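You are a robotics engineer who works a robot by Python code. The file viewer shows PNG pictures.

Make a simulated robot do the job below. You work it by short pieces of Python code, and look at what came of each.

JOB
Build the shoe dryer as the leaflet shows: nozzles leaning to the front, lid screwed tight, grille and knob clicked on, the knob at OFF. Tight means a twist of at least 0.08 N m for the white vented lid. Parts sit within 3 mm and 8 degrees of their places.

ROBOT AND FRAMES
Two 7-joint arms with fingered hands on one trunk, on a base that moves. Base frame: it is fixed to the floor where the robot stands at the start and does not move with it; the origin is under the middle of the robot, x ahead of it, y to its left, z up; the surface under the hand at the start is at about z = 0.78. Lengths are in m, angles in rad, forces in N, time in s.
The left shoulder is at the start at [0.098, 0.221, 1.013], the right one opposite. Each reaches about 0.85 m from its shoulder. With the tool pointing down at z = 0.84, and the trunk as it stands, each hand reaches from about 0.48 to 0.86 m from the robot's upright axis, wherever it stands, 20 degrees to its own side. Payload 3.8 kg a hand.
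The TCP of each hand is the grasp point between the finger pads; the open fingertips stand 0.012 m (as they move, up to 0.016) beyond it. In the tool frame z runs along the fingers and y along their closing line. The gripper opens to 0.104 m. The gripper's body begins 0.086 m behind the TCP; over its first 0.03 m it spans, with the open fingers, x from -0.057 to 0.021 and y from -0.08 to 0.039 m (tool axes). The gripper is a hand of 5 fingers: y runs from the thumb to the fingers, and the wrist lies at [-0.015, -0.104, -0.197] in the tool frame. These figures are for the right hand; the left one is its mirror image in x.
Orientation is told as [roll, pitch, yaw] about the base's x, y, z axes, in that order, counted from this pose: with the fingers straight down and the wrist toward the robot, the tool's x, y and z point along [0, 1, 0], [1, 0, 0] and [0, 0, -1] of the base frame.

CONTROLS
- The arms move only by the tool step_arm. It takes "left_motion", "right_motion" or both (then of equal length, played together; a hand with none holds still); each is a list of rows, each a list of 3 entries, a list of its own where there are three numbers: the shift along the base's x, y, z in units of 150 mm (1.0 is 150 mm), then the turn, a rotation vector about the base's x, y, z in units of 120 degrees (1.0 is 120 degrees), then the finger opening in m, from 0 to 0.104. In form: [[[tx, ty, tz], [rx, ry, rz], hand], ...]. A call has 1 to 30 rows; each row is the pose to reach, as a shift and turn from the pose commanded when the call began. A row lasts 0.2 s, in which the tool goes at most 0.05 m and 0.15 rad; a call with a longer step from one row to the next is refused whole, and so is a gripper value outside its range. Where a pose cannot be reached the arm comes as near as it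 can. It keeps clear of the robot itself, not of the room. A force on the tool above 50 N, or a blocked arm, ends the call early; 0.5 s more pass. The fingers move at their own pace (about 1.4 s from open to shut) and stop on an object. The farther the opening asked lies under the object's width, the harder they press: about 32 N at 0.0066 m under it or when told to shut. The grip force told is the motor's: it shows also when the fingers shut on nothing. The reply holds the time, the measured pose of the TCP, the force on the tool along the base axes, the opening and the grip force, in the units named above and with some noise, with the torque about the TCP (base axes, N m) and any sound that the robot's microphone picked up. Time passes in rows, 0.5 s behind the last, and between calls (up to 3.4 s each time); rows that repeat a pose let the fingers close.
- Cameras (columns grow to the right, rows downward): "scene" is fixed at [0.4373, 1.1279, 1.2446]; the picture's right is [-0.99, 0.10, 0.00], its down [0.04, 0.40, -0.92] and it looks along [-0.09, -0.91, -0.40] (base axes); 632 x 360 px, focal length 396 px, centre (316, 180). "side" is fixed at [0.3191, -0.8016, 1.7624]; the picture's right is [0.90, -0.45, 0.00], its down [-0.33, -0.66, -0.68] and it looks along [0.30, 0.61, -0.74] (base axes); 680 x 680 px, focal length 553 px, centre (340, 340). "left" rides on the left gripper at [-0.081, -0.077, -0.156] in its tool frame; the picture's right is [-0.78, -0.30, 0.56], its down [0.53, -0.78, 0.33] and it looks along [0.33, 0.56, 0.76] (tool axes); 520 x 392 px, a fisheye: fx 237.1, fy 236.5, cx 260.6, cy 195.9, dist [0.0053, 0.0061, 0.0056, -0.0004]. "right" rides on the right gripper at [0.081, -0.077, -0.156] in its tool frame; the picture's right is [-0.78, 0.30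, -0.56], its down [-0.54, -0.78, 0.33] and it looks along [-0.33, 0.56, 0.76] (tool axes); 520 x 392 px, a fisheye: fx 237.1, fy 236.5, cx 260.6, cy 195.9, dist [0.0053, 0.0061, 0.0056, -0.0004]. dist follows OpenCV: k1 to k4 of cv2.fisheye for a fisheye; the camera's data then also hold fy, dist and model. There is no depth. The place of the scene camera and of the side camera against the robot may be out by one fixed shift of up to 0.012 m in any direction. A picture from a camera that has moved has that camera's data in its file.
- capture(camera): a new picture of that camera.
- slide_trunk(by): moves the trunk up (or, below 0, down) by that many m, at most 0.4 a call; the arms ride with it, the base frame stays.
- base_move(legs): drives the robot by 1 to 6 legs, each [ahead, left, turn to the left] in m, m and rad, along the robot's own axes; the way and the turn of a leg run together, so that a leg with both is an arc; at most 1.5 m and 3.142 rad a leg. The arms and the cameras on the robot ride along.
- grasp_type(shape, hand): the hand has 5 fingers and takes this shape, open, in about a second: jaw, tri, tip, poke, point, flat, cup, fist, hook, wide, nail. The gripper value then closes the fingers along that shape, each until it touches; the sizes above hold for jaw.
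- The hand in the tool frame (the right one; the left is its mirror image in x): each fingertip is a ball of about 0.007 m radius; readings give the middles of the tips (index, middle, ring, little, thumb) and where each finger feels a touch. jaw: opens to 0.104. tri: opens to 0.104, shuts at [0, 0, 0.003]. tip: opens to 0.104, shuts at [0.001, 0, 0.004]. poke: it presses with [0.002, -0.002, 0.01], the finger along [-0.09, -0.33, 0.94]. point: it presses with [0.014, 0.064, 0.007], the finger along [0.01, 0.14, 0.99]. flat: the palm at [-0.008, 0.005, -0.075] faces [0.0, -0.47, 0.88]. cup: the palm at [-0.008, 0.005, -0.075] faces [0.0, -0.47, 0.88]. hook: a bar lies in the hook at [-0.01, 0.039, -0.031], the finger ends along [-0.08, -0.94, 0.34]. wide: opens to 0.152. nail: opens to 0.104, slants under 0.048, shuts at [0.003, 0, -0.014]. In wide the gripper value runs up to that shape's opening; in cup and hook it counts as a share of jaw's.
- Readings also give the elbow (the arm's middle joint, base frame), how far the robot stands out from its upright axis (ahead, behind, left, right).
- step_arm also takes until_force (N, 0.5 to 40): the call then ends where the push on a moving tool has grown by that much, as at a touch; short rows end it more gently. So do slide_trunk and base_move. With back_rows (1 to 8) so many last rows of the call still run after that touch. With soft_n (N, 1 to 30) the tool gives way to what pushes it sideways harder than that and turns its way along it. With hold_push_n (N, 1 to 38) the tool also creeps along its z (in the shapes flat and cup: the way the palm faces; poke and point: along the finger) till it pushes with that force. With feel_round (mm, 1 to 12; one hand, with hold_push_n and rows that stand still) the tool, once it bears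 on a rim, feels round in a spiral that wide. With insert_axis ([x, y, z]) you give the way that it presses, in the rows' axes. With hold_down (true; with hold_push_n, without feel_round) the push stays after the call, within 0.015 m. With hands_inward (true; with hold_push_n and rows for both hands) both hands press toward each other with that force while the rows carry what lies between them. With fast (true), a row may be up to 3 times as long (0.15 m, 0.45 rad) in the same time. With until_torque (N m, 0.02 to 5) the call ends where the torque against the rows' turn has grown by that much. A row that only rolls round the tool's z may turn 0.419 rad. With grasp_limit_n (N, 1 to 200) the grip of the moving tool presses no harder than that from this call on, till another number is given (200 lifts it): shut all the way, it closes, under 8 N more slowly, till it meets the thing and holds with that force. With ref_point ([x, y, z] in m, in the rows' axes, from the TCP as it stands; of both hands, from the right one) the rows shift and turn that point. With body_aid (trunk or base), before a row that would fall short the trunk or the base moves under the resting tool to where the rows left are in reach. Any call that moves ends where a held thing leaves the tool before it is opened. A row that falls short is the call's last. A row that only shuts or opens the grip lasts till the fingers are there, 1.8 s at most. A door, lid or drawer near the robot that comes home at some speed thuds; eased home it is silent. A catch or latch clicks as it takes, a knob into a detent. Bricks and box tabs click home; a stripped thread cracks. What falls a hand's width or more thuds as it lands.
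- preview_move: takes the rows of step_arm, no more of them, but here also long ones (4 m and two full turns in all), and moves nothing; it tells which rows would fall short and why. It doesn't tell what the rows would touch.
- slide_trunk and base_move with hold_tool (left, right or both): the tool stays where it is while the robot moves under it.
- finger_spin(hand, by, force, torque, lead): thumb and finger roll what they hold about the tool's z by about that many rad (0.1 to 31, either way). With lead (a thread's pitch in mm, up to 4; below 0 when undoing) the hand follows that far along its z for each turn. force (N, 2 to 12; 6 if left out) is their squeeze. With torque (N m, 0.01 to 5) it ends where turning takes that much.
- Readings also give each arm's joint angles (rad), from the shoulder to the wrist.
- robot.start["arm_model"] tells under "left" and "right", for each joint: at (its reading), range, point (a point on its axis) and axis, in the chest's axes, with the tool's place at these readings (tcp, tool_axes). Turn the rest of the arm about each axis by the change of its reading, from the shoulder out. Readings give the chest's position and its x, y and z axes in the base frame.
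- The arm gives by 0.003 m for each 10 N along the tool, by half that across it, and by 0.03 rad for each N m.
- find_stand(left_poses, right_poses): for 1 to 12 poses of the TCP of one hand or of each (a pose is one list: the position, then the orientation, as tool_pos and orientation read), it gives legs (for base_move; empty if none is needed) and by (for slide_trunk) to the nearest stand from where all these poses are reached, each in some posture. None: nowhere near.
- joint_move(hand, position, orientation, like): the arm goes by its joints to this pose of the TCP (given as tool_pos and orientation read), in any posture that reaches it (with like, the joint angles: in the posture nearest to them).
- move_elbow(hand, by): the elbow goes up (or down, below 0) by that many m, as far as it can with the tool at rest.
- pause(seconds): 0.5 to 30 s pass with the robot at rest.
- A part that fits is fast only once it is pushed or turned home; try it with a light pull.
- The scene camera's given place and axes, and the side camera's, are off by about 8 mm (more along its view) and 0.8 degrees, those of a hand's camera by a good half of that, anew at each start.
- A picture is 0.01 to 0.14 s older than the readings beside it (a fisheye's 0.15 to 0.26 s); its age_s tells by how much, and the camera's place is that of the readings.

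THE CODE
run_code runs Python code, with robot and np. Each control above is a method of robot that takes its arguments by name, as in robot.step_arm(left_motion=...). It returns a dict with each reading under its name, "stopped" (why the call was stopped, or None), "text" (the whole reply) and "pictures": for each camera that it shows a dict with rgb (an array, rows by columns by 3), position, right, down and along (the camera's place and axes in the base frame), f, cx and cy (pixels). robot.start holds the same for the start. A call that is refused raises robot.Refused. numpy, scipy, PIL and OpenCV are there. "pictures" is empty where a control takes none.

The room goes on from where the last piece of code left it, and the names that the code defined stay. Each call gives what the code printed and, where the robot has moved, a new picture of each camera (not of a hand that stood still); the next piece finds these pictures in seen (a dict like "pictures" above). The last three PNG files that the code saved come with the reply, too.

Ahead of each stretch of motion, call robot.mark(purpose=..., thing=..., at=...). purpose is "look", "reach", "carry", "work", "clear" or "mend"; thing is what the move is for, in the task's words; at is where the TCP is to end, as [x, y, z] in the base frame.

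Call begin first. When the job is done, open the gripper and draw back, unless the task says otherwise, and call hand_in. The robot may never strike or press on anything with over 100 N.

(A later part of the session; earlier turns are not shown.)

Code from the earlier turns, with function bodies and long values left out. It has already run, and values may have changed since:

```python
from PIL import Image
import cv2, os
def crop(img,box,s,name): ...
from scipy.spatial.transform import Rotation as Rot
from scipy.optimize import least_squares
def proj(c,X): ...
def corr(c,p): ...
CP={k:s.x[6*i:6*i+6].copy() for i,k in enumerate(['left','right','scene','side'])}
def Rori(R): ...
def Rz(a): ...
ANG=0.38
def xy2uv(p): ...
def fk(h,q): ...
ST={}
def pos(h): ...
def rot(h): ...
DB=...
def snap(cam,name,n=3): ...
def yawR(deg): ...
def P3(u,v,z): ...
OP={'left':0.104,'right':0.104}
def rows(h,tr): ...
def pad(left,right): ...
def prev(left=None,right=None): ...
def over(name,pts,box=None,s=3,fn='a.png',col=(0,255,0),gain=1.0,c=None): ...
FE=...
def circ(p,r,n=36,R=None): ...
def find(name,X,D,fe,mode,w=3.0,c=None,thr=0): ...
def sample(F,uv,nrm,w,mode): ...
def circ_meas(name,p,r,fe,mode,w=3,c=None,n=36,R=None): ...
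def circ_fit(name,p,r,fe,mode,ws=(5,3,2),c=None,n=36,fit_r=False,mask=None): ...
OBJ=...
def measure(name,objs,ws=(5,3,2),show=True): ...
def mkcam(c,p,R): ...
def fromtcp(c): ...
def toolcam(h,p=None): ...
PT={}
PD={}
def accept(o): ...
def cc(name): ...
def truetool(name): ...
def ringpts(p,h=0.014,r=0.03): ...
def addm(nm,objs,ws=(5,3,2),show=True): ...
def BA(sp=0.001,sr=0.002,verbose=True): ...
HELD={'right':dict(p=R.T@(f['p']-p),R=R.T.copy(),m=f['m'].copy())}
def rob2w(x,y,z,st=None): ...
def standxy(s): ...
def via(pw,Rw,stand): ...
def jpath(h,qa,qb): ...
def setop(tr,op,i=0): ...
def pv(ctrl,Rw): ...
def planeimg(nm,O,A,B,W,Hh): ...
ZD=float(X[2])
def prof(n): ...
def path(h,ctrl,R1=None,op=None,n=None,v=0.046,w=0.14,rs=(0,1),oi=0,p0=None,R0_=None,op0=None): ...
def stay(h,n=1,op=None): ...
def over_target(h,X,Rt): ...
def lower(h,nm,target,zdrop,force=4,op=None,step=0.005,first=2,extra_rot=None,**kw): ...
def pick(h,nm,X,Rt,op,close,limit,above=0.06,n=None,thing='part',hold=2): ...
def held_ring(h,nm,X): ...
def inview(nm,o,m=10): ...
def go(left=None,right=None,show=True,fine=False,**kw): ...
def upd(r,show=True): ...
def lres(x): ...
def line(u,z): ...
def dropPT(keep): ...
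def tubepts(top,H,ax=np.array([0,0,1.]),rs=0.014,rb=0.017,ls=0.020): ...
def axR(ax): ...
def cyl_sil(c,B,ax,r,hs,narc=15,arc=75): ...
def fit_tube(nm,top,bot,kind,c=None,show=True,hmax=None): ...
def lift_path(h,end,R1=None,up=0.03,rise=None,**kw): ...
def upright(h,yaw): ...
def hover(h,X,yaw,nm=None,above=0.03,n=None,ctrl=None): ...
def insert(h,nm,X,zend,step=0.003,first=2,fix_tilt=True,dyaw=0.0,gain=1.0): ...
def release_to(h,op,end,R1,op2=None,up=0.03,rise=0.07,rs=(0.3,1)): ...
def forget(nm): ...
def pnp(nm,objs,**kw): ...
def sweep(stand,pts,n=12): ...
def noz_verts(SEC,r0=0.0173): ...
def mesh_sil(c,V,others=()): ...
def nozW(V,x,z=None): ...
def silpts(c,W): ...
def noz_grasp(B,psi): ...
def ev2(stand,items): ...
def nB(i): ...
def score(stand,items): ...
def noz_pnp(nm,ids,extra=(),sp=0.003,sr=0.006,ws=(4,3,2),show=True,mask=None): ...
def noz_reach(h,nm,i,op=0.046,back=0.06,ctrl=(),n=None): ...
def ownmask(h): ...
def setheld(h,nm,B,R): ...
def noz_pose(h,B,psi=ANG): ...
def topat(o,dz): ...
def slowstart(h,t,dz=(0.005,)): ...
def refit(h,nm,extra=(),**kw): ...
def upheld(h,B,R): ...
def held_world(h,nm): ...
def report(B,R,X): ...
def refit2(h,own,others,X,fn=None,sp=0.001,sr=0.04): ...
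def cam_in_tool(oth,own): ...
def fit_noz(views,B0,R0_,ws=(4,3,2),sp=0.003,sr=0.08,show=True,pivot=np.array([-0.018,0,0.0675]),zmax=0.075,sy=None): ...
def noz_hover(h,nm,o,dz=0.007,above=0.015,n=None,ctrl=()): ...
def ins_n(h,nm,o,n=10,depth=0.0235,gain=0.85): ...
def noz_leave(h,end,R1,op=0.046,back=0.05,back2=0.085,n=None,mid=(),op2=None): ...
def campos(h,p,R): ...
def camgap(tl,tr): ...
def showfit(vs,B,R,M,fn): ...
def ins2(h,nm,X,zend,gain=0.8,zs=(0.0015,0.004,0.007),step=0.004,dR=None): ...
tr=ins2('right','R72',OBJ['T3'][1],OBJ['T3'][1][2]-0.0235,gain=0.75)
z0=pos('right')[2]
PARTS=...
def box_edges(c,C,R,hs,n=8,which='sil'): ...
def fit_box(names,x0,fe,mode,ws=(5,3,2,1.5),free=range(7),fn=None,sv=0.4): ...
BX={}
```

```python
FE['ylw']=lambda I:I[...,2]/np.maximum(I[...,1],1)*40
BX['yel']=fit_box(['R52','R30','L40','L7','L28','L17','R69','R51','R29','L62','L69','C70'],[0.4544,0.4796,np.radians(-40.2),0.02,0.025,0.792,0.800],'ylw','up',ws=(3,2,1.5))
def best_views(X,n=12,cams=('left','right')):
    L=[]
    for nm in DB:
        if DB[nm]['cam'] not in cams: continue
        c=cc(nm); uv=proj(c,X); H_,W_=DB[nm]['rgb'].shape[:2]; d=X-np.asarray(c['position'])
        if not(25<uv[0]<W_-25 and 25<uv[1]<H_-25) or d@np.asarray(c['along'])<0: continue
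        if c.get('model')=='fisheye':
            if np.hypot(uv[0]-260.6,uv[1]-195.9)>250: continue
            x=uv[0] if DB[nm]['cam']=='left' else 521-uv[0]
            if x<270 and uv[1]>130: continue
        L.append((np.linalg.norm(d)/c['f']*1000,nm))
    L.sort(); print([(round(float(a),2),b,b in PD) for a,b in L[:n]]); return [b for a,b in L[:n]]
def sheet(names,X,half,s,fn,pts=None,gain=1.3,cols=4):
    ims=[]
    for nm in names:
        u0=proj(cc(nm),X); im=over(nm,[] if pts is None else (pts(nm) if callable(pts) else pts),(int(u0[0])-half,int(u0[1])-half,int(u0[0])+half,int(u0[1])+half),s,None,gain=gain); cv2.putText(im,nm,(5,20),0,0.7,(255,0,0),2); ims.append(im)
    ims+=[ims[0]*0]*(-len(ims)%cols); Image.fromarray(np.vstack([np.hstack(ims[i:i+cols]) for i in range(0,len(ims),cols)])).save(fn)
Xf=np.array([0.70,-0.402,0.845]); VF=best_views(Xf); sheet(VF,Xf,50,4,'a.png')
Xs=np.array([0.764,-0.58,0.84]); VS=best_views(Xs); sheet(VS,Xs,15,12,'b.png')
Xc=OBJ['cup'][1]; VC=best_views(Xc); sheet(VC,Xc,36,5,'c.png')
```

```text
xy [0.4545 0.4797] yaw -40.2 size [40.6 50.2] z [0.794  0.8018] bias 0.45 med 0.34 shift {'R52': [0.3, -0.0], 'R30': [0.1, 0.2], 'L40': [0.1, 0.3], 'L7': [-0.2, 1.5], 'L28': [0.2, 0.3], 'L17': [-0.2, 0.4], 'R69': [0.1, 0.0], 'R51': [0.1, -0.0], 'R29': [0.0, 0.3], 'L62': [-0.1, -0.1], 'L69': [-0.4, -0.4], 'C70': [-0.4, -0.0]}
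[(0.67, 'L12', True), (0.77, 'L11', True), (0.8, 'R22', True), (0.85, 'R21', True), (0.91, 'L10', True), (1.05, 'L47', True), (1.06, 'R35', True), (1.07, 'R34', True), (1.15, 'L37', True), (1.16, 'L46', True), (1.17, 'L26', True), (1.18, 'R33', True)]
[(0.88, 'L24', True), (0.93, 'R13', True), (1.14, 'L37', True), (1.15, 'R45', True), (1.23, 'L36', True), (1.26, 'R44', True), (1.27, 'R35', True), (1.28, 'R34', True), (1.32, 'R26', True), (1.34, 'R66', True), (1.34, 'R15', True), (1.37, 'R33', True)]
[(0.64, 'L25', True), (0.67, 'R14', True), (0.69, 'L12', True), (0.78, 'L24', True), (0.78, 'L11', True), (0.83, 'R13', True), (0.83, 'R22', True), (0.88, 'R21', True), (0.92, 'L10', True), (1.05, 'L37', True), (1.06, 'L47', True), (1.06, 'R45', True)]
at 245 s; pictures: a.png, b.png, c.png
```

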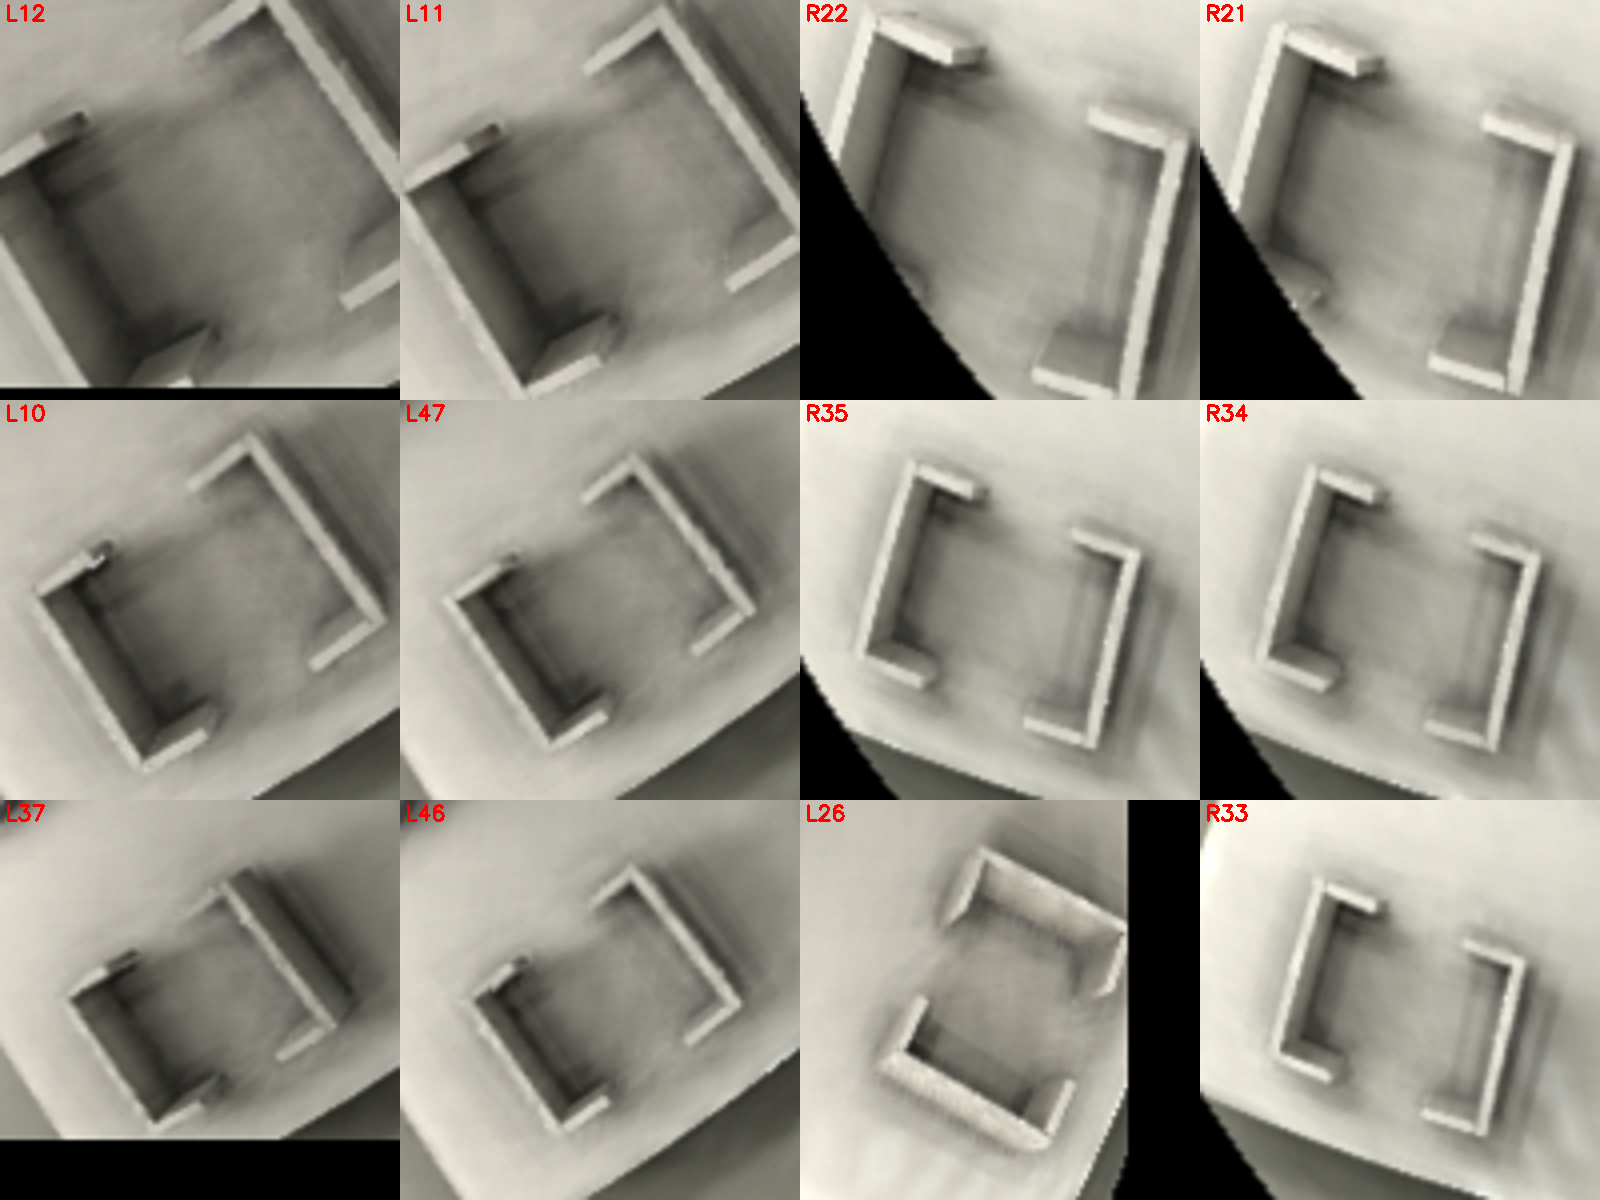

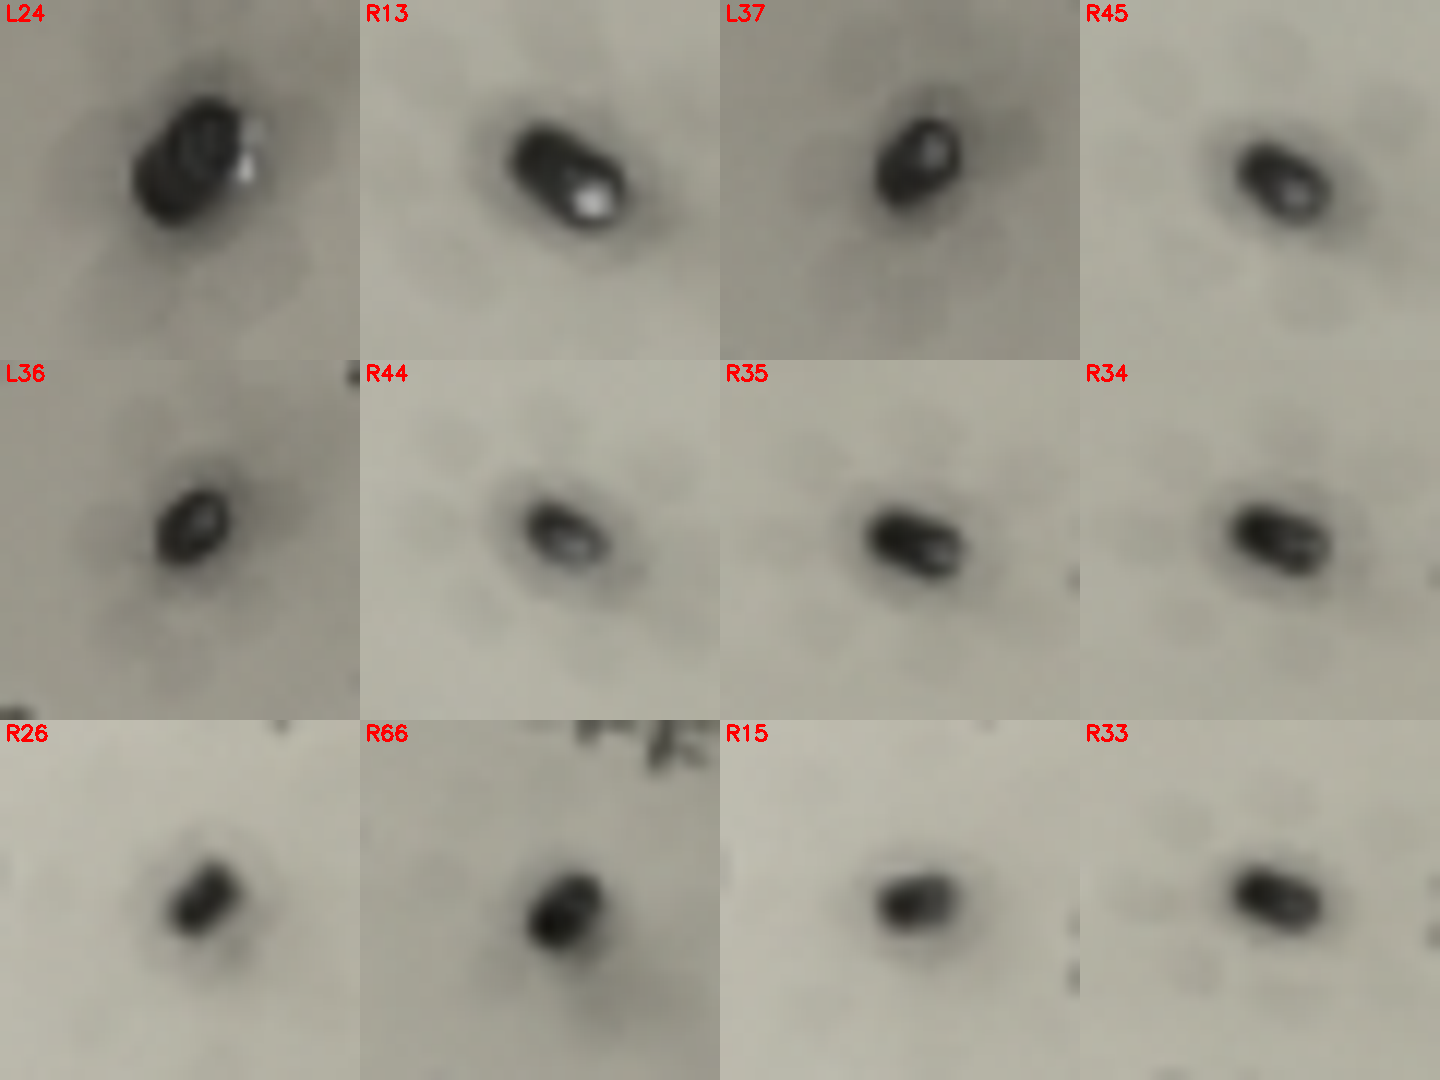

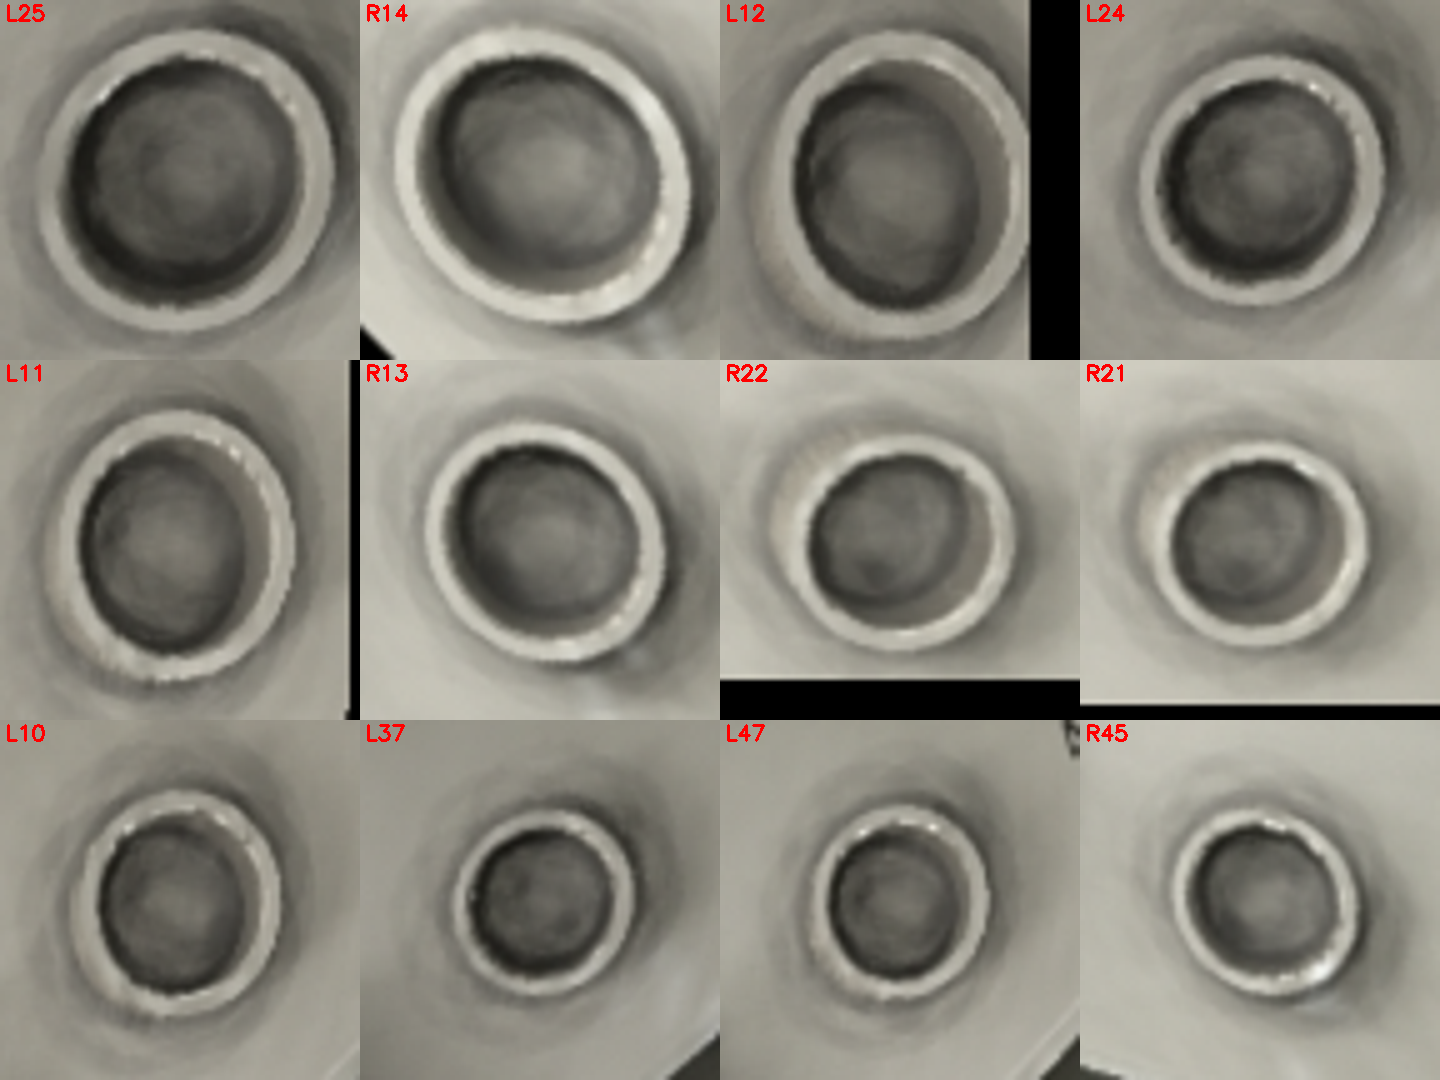

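```python
def frame_pts(x,g=0.0145):
    a,b=x[3],x[4]; P=[];T=[]
    for s in(-1,1):
        for t in np.linspace(-0.85,0.85,9): P.append([t*a,s*b,0]); T.append([1,0,0])
        for q in(-1,1):
            for t in np.linspace(g+0.001,b-0.003,3): P.append([q*a,s*t,0]); T.append([0,1,0])
    R=Rz(x[2]); return np.array(P)@R.T+[x[0],x[1],x[5]],np.array(T)@R.T
def frame_meas(nm,x,w,c=None):
    c=cc(nm) if c is None else c; P,T=frame_pts(x); uv=proj(c,P); t=proj(c,P+0.0005*T)-uv; nr=np.stack([t[:,1],-t[:,0]],-1); nr/=np.linalg.norm(nr,axis=1,keepdims=True)
    d,st=sample(FE['lum'](DB[nm]['rgb']),uv,nr,w,'ridge'); ok=(st>0.35*np.percentile(st,70))&(uv[:,1]<385)&(uv[:,0]>6)&(uv[:,0]<514)&(np.hypot(uv[:,0]-260.6,uv[:,1]-195.9)<262)
    return ok,uv+d[:,None]*nr,nr
names=['L11','R21','L10','L47','R35','L37','L46','L26','R33','R58','L59','R59','R66','L66','R71']
x=np.array([0.70,-0.402,ANG,0.0225,0.0275,0.853])
for w in(6,4,3,2):
    D=[frame_meas(nm,x,w) for nm in names]; cs=[cc(n) for n in names]
    s=least_squares(lambda y:np.concatenate([np.sum((proj(c,frame_pts(y)[0])-m)*nr,1)[ok] for c,(ok,m,nr) in zip(cs,D)]),x,x_scale=0.001,loss='cauchy',f_scale=0.5); x=s.x
    print(np.round(x,4),np.median(np.abs(s.fun)))
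FR=x.copy(); print(xy2uv(FR))
sheet(names[:8],np.r_[FR[:2],FR[5]],50,4,'a.png',pts=[frame_pts(FR)[0]])
ims=[]
for nm in('L11','R21','L10','L47'):
    O=np.r_[FR[:2],FR[5]]+Rz(ANG)@[0.035,0.04,0]; im=np.clip(planeimg(nm,O,Rz(ANG)@[0,-0.08,0],Rz(ANG)@[-0.07,0,0],800,700)*1.3,0,255).astype(np.uint8)
    for k in range(0,800,50): cv2.line(im,(k,345),(k,355),(255,0,0),1); cv2.line(im,(k,90),(k,100),(255,0,0),1); cv2.line(im,(k,600),(k,610),(255,0,0),1)
    for k in range(0,700,50): cv2.line(im,(395,k),(405,k),(255,0,0),1)
    ims.append(im)
Image.fromarray(np.vstack([np.hstack(ims[:2]),np.hstack(ims[2:])])).save('b.png')
for nm in('L25','R14','L24','R13'):
    f=circ_fit(nm,OBJ['cup'][1],0.0145,'lum','up',ws=(3,2),fit_r=True); g=circ_fit(nm,OBJ['cup'][1],0.018,'lum','down',ws=(3,2),fit_r=True); print(nm,'in',np.round(f['p'],4),round(f['r'],4),'out',np.round(g['p'],4),round(g['r'],4))
```

```text
[ 0.7    -0.4029  0.3828  0.0223  0.0274  0.8585] 0.2165458121993466
[ 0.7    -0.4029  0.3823  0.0223  0.0274  0.8585] 0.20316179343030966
[ 0.7    -0.4029  0.3823  0.0223  0.0274  0.8585] 0.2027262564802355
[ 0.7    -0.4029  0.3814  0.0223  0.0274  0.8585] 0.220543897780524
[ 0.5007 -0.6338]
L25 in [ 0.7371 -0.4954  0.8467] 0.0148 out [ 0.7373 -0.4958  0.8467] 0.018
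R14 in [ 0.7373 -0.4946  0.8467] 0.0148 out [ 0.7373 -0.4949  0.8467] 0.018
L24 in [ 0.7372 -0.4945  0.8467] 0.0149 out [ 0.7372 -0.495   0.8467] 0.0181
R13 in [ 0.7373 -0.4954  0.8467] 0.0149 out [ 0.7374 -0.4958  0.8467] 0.0181
at 245 s; pictures: a.png, b.png
```

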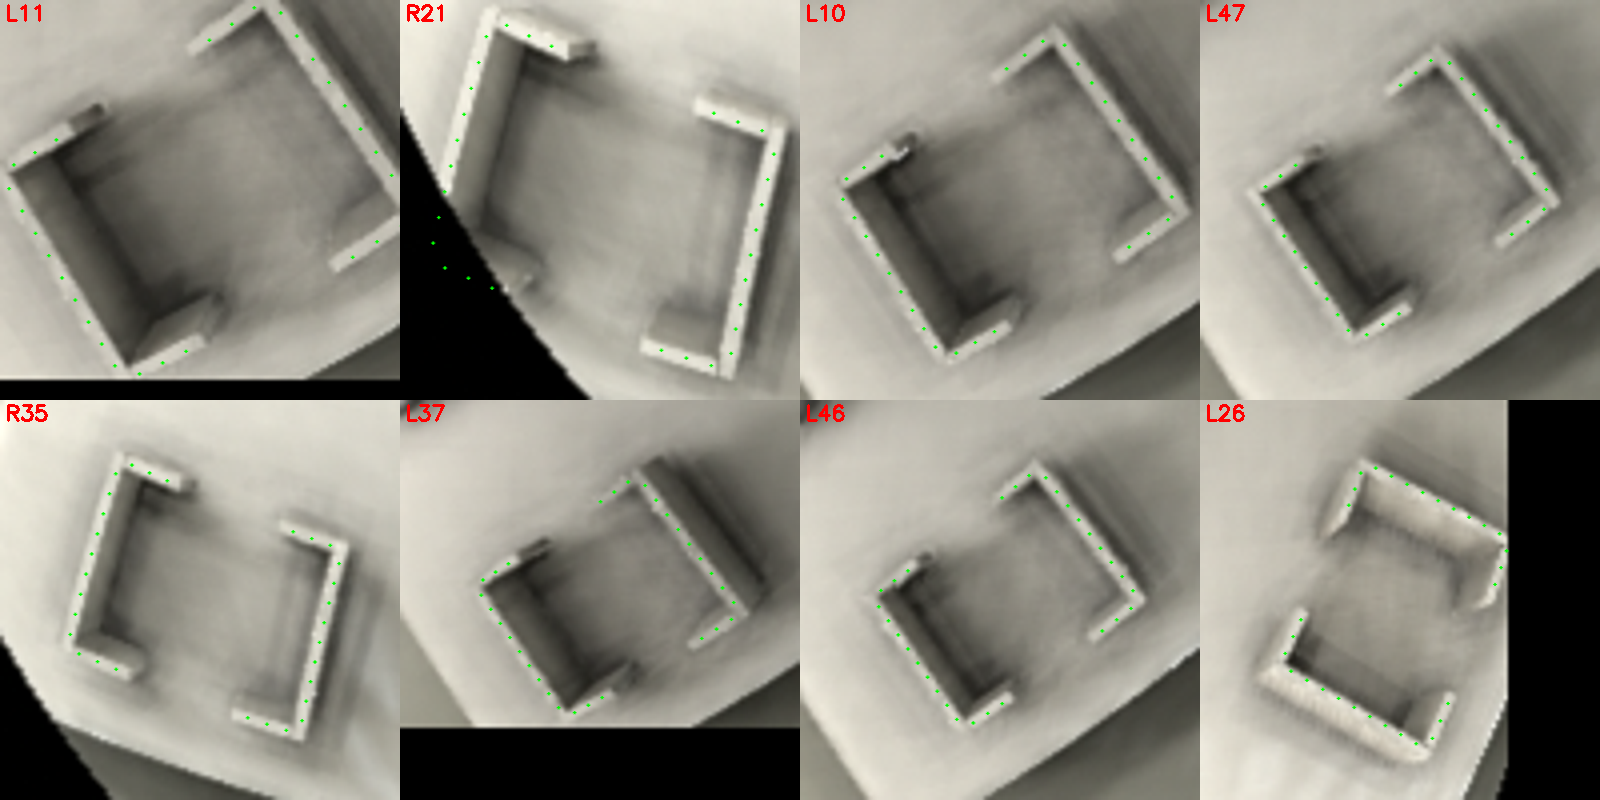

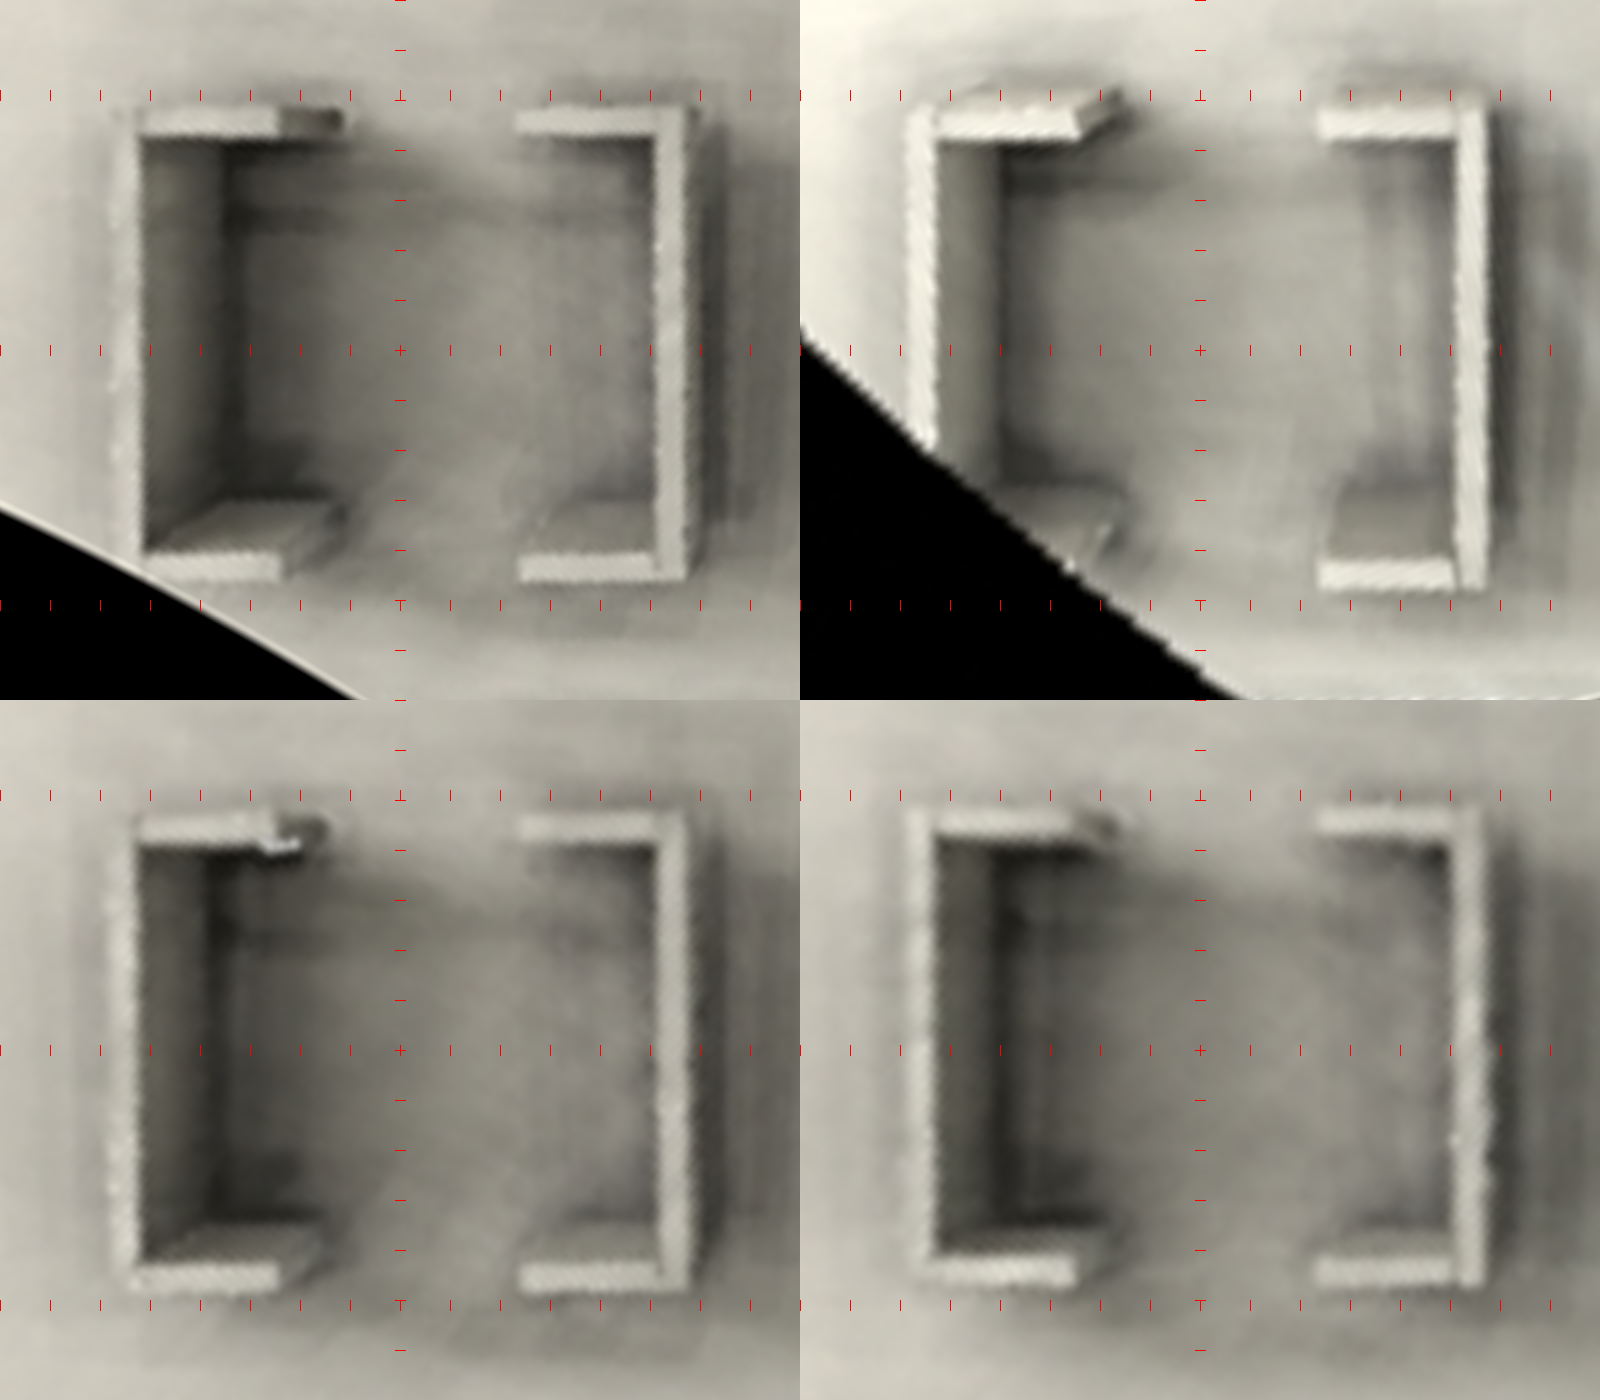

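```python
ZB=0.792-0.002; ZBT=0.792   # ZB keeps the nozzle model's datum, ZBT is the board's top
pnp('L72',['O2'])
vs=[('L69',toolcam('left'),ownmask('left')),('L71',toolcam('left'),ownmask('left')),('L72',toolcam('left'),ownmask('left')),('C69',cam_in_tool('C69','L69'),None),('R71',cam_in_tool('R71','L71'),None)]
B,R,M=fit_noz(vs,HELD['left']['p'],HELD['left']['R'],sp=0.0015,sr=0.04,sy=0.03); upheld('left',B,R); print(HELD['left'])
pR=P3(0.455,-0.855,0.985); RR=yawR(-15)
tr=noz_leave('right',pR,RR,n=11,back=0.045,back2=0.075,mid=[P3(0.475,-0.80,1.04)],op=0.046,op2=0.046)
nb=lambda u,v,z:noz_pose('left',P3(u,v,z))[0]
tl=stay('left',4)+noz_hover('left','L71','O2',above=0.016,n=14,ctrl=[nb(0.485,-0.54,1.02),nb(0.48,-0.685,1.028),nb(0.56,-0.686,1.028)])
print(camgap(tl,tr))
for a,b in zip(*pad(tl,tr)): print(np.round(xy2uv(a[0]+a[1]@HELD['left']['p']),3),round((a[0]+a[1]@HELD['left']['p'])[2],3),'|',np.round(xy2uv(b[0]),3),round(b[0][2],3),np.round(Rori(b[1]),2))
prev(tl,tr)
st=(-0.10,-0.43,-15); ev2(st,[('w','right',pR,RR),('O2','left',tl[-1][0],tl[-1][1])])
```

```text
L72 pd [ 0.1  0.2 -0.  -0.5  0.3  0.5] res {'O2': 0.01} off [-0.2  0.  -0.3]
n [34, 31, 31, 37, 35] med 0.14 dB [-0.  -0.4 -0.2] dpiv [0.3 0.3 0.1] drot(noz) [-0.2  0.6 -0.2] sd [0.5 0.6 0.9 0.6 0.7 1.1] shift [[0.0, -0.0], [-0.0, 0.0], [0.0, -0.0], [0.0, -0.4], [-0.8, 0.2]]
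{'p': array([ 0.001 , -0.0255,  0.068 ]), 'R': array([[ 0.0082,  0.9999, -0.0092],
       [ 0.8151, -0.0014,  0.5794],
       [ 0.5793, -0.0122, -0.815 ]]), 'ax': array([-0.0092,  0.5794, -0.815 ]), 'kind': 'noz'}
[0.166 0.162 0.151 0.139 0.139 0.132 0.125 0.119 0.112 0.103 0.088 0.06  0.043 0.042 0.046 0.045 0.043 0.042]
[ 0.54  -0.493] 0.999 | [ 0.59  -0.762] 1.001 [ 0.01 -0.62  0.38]
[ 0.54  -0.493] 0.999 | [ 0.586 -0.762] 1.007 [ 0.01 -0.62  0.38]
[ 0.54  -0.493] 0.999 | [ 0.573 -0.763] 1.025 [ 0.01 -0.62  0.38]
[ 0.54  -0.493] 0.999 | [ 0.554 -0.763] 1.051 [ 0.01 -0.62  0.38]
[ 0.535 -0.497] 1.001 | [ 0.525 -0.774] 1.055 [ 0.01 -0.6   0.37]
[ 0.522 -0.51 ] 1.006 | [ 0.498 -0.789] 1.045 [ 0.03 -0.46  0.3 ]
[ 0.503 -0.536] 1.013 | [ 0.479 -0.809] 1.029 [ 0.03 -0.31  0.24]
[ 0.489 -0.569] 1.019 | [ 0.467 -0.828] 1.012 [ 0.02 -0.18  0.19]
[ 0.482 -0.605] 1.023 | [ 0.46  -0.841] 0.998 [ 0.01 -0.09  0.15]
[ 0.483 -0.642] 1.025 | [ 0.457 -0.85 ] 0.99 [ 0.   -0.03  0.13]
[ 0.496 -0.676] 1.027 | [ 0.455 -0.854] 0.986 [ 0.   -0.01  0.12]
[ 0.53  -0.686] 1.028 | [ 0.455 -0.855] 0.985 [-0.    0.    0.12]
[ 0.561 -0.686] 1.028 | [ 0.455 -0.855] 0.985 [-0.    0.    0.12]
[ 0.584 -0.686] 1.028 | [ 0.455 -0.855] 0.985 [-0.    0.    0.12]
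[ 0.6   -0.686] 1.025 | [ 0.455 -0.855] 0.985 [-0.    0.    0.12]
[ 0.607 -0.686] 1.017 | [ 0.455 -0.855] 0.985 [-0.    0.    0.12]
[ 0.608 -0.686] 1.012 | [ 0.455 -0.855] 0.985 [-0.    0.    0.12]
[ 0.608 -0.686] 1.011 | [ 0.455 -0.855] 0.985 [-0.    0.    0.12]
preview 18 every row is in reach
left fingertips at the last pose, as now bent (base frame): [[0.818, -0.424, 1.085], [0.812, -0.405, 1.086], [0.755, -0.41, 1.132], [0.747, -0.4, 1.135], [0.791, -0.423, 1.069]]
right fingertips at the last pose, as now bent (base frame): [[0.753, -0.615, 0.977], [0.755, -0.634, 0.977], [0.739, -0.652, 1.047], [0.74, -0.664, 1.052], [0.722, -0.629, 0.978]]
stand (-0.1, -0.43, -15)
 w      right err 0.000 margin 0.49 elbow uv [ 0.06 -0.93] z 1.07 q [ 2.16  0.98 -1.45  1.59 -1.78  1.39 -2.52]
 O2     left  err 0.000 margin 0.34 elbow uv [ 0.31 -0.36] z 1.10 q [ 2.16 -0.06 -1.42  1.04  0.52 -1.48  1.29]
at 245 s; pictures: scene, side
```

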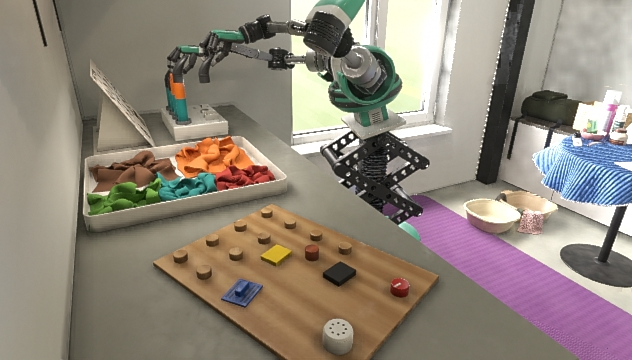

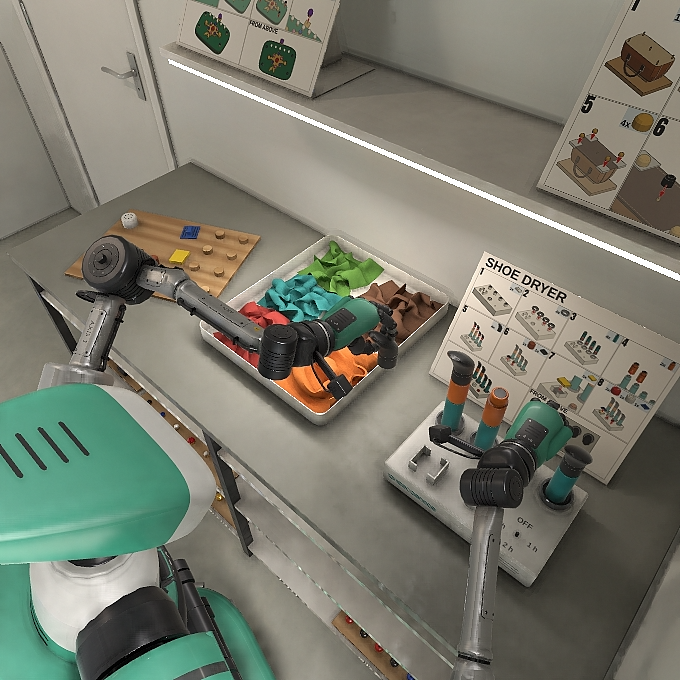

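```python
def caps(h,p,R,el=None,op=0.05):
    s=-1 if h=='left' else 1; T=lambda x,y,z:p+R@np.array([s*x,y,z]); w=T(-0.015,-0.104,-0.197); o=op/2+0.007
    C={'cam':(T(0.081,-0.077,-0.156),T(0.088,-0.088,-0.171),0.019),'stalk':(T(0.081,-0.085,-0.17),T(0.01,-0.085,-0.17),0.012),'wrist':(w,w,0.055),'body':(T(-0.017,-0.015,-0.095),w,0.042),
       'knuck':(T(0.012,0.022,-0.075),T(-0.046,0.018,-0.075),0.016),'fing':(T(0,o,0.003),T(0,o+0.014,-0.035),0.016),'fing2':(T(0,o+0.014,-0.035),T(0,0.025,-0.075),0.017),'thumb':(T(0,-o,0.002),T(0,-0.04,-0.07),0.011),'curl':(T(-0.03,0.01,-0.04),T(-0.044,0.008,-0.046),0.014)}
    if el is not None: C['fore']=(w,el,0.035)
    return C
def segd(a,b,c,d):
    t=np.linspace(0,1,12)[:,None]; P=a+(b-a)*t; v=d-c; s=np.clip((P-c)@v/max(v@v,1e-12),0,1)[:,None]; return np.min(np.linalg.norm(P-(c+v*s),axis=1))
def statics(n=(1,2,3,4)):
    S={}
    for i,o in zip((1,2,3,4),('O1','O2','T3','T4')):
        t=OBJ[o][1]; S['tower%d'%i]=(np.r_[t[:2],0.835],t+[0,0,0.0 if i not in n else 0.02],0.0175)
        if i in n:
            b=t-[0,0,0.019]; F=lambda x,y,z:b+Rz(ANG)@[x,y,z]
            for y in(-0.009,0.009): S['noz%d%+d'%(i,np.sign(y))]=(F(-0.01,y,0.056),F(-0.035,y*0.8,0.084),0.012)
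    return S
def clearance(tl,tr,n=(1,2,3,4),show=True,skip=()):
    tl,tr=pad(tl or stay('left',1),tr or stay('right',1)); S=statics(n); out={'arms':[],'left':[],'right':[]}
    for k,(a,b) in enumerate(zip(tl,tr)):
        A=caps('left',a[0],a[1],np.array(ST['left_elbow']),a[2]); B=caps('right',b[0],b[1],np.array(ST['right_elbow']),b[2])
        out['arms'].append(min((segd(x[0],x[1],y[0],y[1])-x[2]-y[2],k,i,j) for i,x in A.items() for j,y in B.items()))
        for h,C in(('left',A),('right',B)): out[h].append(min((segd(x[0],x[1],y[0],y[1])-x[2]-y[2],k,i,j) for i,x in C.items() for j,y in S.items() if not any(j.startswith(q) for q in skip)))
    if show:
        for k,v in out.items(): m=min(v); print('clear',k,round(m[0],3),m[1:],[int(x[0]*1000) for x in v])
    return out
pR=P3(0.46,-0.885,0.925); RR=yawR(-10)
tr=noz_leave('right',pR,RR,n=12,back=0.045,back2=0.075,mid=[P3(0.47,-0.83,1.03)],op=0.046,op2=0.046)
tl=stay('left',5)+noz_hover('left','L71','O2',above=0.016,n=14,ctrl=[nb(0.49,-0.54,1.02),nb(0.485,-0.685,1.028),nb(0.56,-0.686,1.028)])
clearance(tl,tr,n=(1,3,4)); print(camgap(tl,tr)); prev(tl,tr); ev2(st,[('w','right',pR,RR)])
```

```text
clear arms 0.043 (18, 'cam', 'cam') [112, 108, 98, 89, 106, 120, 124, 120, 111, 100, 87, 72, 54, 49, 52, 53, 48, 44, 43]
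clear left 0.034 (18, 'curl', 'noz1-1') [89, 89, 89, 89, 89, 87, 81, 73, 69, 70, 73, 78, 63, 51, 48, 46, 39, 34, 33]
clear right 0.003 (1, 'thumb', 'noz3-1') [4, 3, 3, 27, 33, 37, 37, 43, 47, 57, 64, 67, 68, 68, 68, 68, 68, 68, 68]
[0.166 0.162 0.15  0.139 0.156 0.171 0.175 0.172 0.166 0.157 0.145 0.13  0.112 0.105 0.105 0.105 0.101 0.097 0.096]
preview 19 every row is in reach
left fingertips at the last pose, as now bent (base frame): [[0.818, -0.424, 1.085], [0.812, -0.405, 1.086], [0.755, -0.41, 1.132], [0.747, -0.4, 1.135], [0.791, -0.423, 1.069]]
right fingertips at the last pose, as now bent (base frame): [[0.767, -0.64, 0.917], [0.771, -0.659, 0.917], [0.757, -0.678, 0.987], [0.759, -0.69, 0.992], [0.738, -0.656, 0.918]]
stand (-0.1, -0.43, -15)
 w      right err 0.000 margin 0.34 elbow uv [ 0.04 -0.94] z 1.04 q [ 2.03  1.05 -1.45  1.58 -1.78  1.24 -2.66]
at 245 s; pictures: scene, side
```

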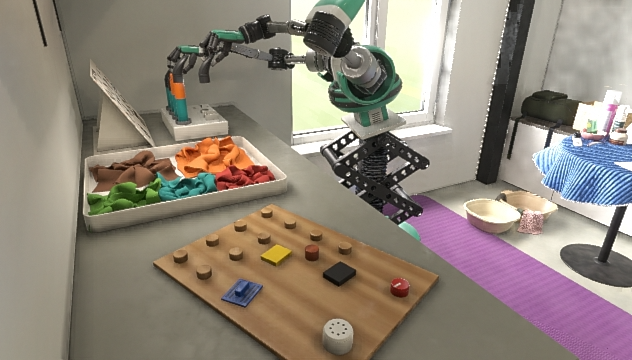

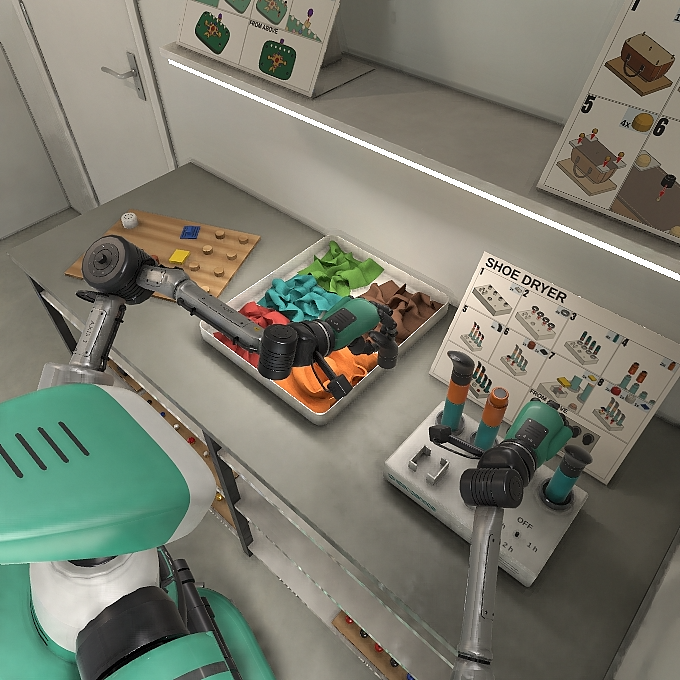

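```python
robot.mark(purpose='carry',thing='black nozzle',at=list(map(float,tl[-1][0])))
go(tl,tr)
snap('left','L74');snap('right','R74');snap('side','S74')
def tower_pnp(nm,sp=0.0012,sr=0.004,ws=(4,3,2),use=(1,2,3,4),extra=(),frame=False,show=True,mask=None,noz=()):
    """register a picture on the tube walls (teal part), cup and frame"""
    forget(nm); b=fromtcp(DB[nm]); cp=CP[DB[nm]['cam']]; F=FE['tealb'](DB[nm]['rgb']); Fn=FE['sl'](DB[nm]['rgb']); x=np.zeros(6); hs=np.linspace(0.018,0.085,8); h=DB[nm]['cam']
    def free(uv):
        xx=uv[:,0] if h=='left' else 521.2-uv[:,0]
        ok=(uv[:,0]>6)&(uv[:,0]<514)&(uv[:,1]>6)&(uv[:,1]<386)&(np.hypot(uv[:,0]-260.6,uv[:,1]-195.9)<262)&~((xx<285)&(uv[:,1]>140))
        return ok if mask is None else ok&mask(uv)
    for w in ws:
        PD[nm]=x; c=corr(b,cp+x); D=[]; Pt=[]; Ln=[]
        for i in use:
            base=np.r_[OBJ['T%d'%i][1][:2],ZD]; uv,nr=cyl_sil(c,base,np.array([0,0,1.]),0.0174,hs); d,st=sample(F,uv,nr,w,'down'); ok=(st>0.3*np.percentile(st,70))&free(uv); D.append((base,ok,uv+d[:,None]*nr,nr))
        for o in extra:
            if inview(nm,o):
                addm(nm,[o],(w,2),show=False)
                if (nm,o) in PT: Pt.append((OBJ[o][1],PT[nm,o][0]))
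        if frame:
            ok,m,nr=frame_meas(nm,FR,w); ok&=free(m); Ln.append((frame_pts(FR)[0][ok],m[ok],nr[ok]))
        def f(y):
            c=corr(b,cp+y[:6]); r=[(np.sum((cyl_sil(c,B,np.array([0,0,1.]),0.0174,hs)[0]-m)*nr,1)[ok]+y[6]*1000)/0.7 for B,ok,m,nr in D]
            r+=[(proj(c,X)-u)/0.2 for X,u in Pt]+[np.sum((proj(c,X)-m)*nr,1)/0.7 for X,m,nr in Ln]
            return np.concatenate(r+[y[:6]/np.array([sp]*3+[sr]*3),[y[6]*1000/0.3]])
        s=least_squares(f,np.r_[x,0],x_scale=0.001,loss='soft_l1',f_scale=0.7); x=s.x[:6]
    PD[nm]=x; p,R=truetool(nm)
    if show: print(nm,'pd',np.round(x*1000,1),'n',[int(d[1].sum()) for d in D],len(Pt),[len(l[0]) for l in Ln],'med %.2f'%(np.median(np.abs(s.fun[:-7]))*0.7),'off',np.round((p-DB[nm]['tcp'])*1000,1),'rot',np.round(np.degrees(Rot.from_matrix(R@DB[nm]['R'].T).as_rotvec()),2))
    return [d[2][d[1]] for d in D]+[l[1] for l in Ln]
M=tower_pnp('L74',use=(2,3,4),extra=('cup',)); report(*held_world('left','L74'),OBJ['O2'][1])
over('L74',[np.vstack(M)],(200,100,520,392),3,'a.png')
```

```text
t 249.3 stopped:  | base [0.0696, -0.4287, 0.124]
   left [0.804, -0.4179, 1.0785] [-0.012, -0.617, 0.374] F [0.5, 0.6, -0.3] T [0.0, 0.02, 0.01] op 0.0145 g 20.1 elb [ 0.3  -0.36] 1.13
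   right [0.7563, -0.6512, 0.9228] [-0.003, 0.011, 0.209] F [-0.3, 0.3, 0.5] T [-0.01, 0.0, 0.01] op 0.0451 g 0.0 elb [ 0.05 -0.93] 1.02
   >> ['left_touch: [[-0.0086, 0.0093, 0.0048], [0.007, 0.009, 0.0051], -, -, [-0.0014, -0.0129, 0.0054]]']
   err left [ 2.2  0.7 -3. ] [ 0.08  0.07 -0.1 ]
   err right [ 0.8  0.  -2.2] [-0.3   0.58  0.2 ]
L74 pd [ 1.6  1.2  2.5 -5.9  1.5 -1.5] n [29, 29, 30] 0 [] med 0.20 off [ 1.   0.9 -3.6] rot [-0.23  0.21  0.17]
   base-target [2.9 0.3 0.7] rot err deg [-0.3  0.2 -0.1]
at 249 s; pictures: scene, right, left, side, a.png
```

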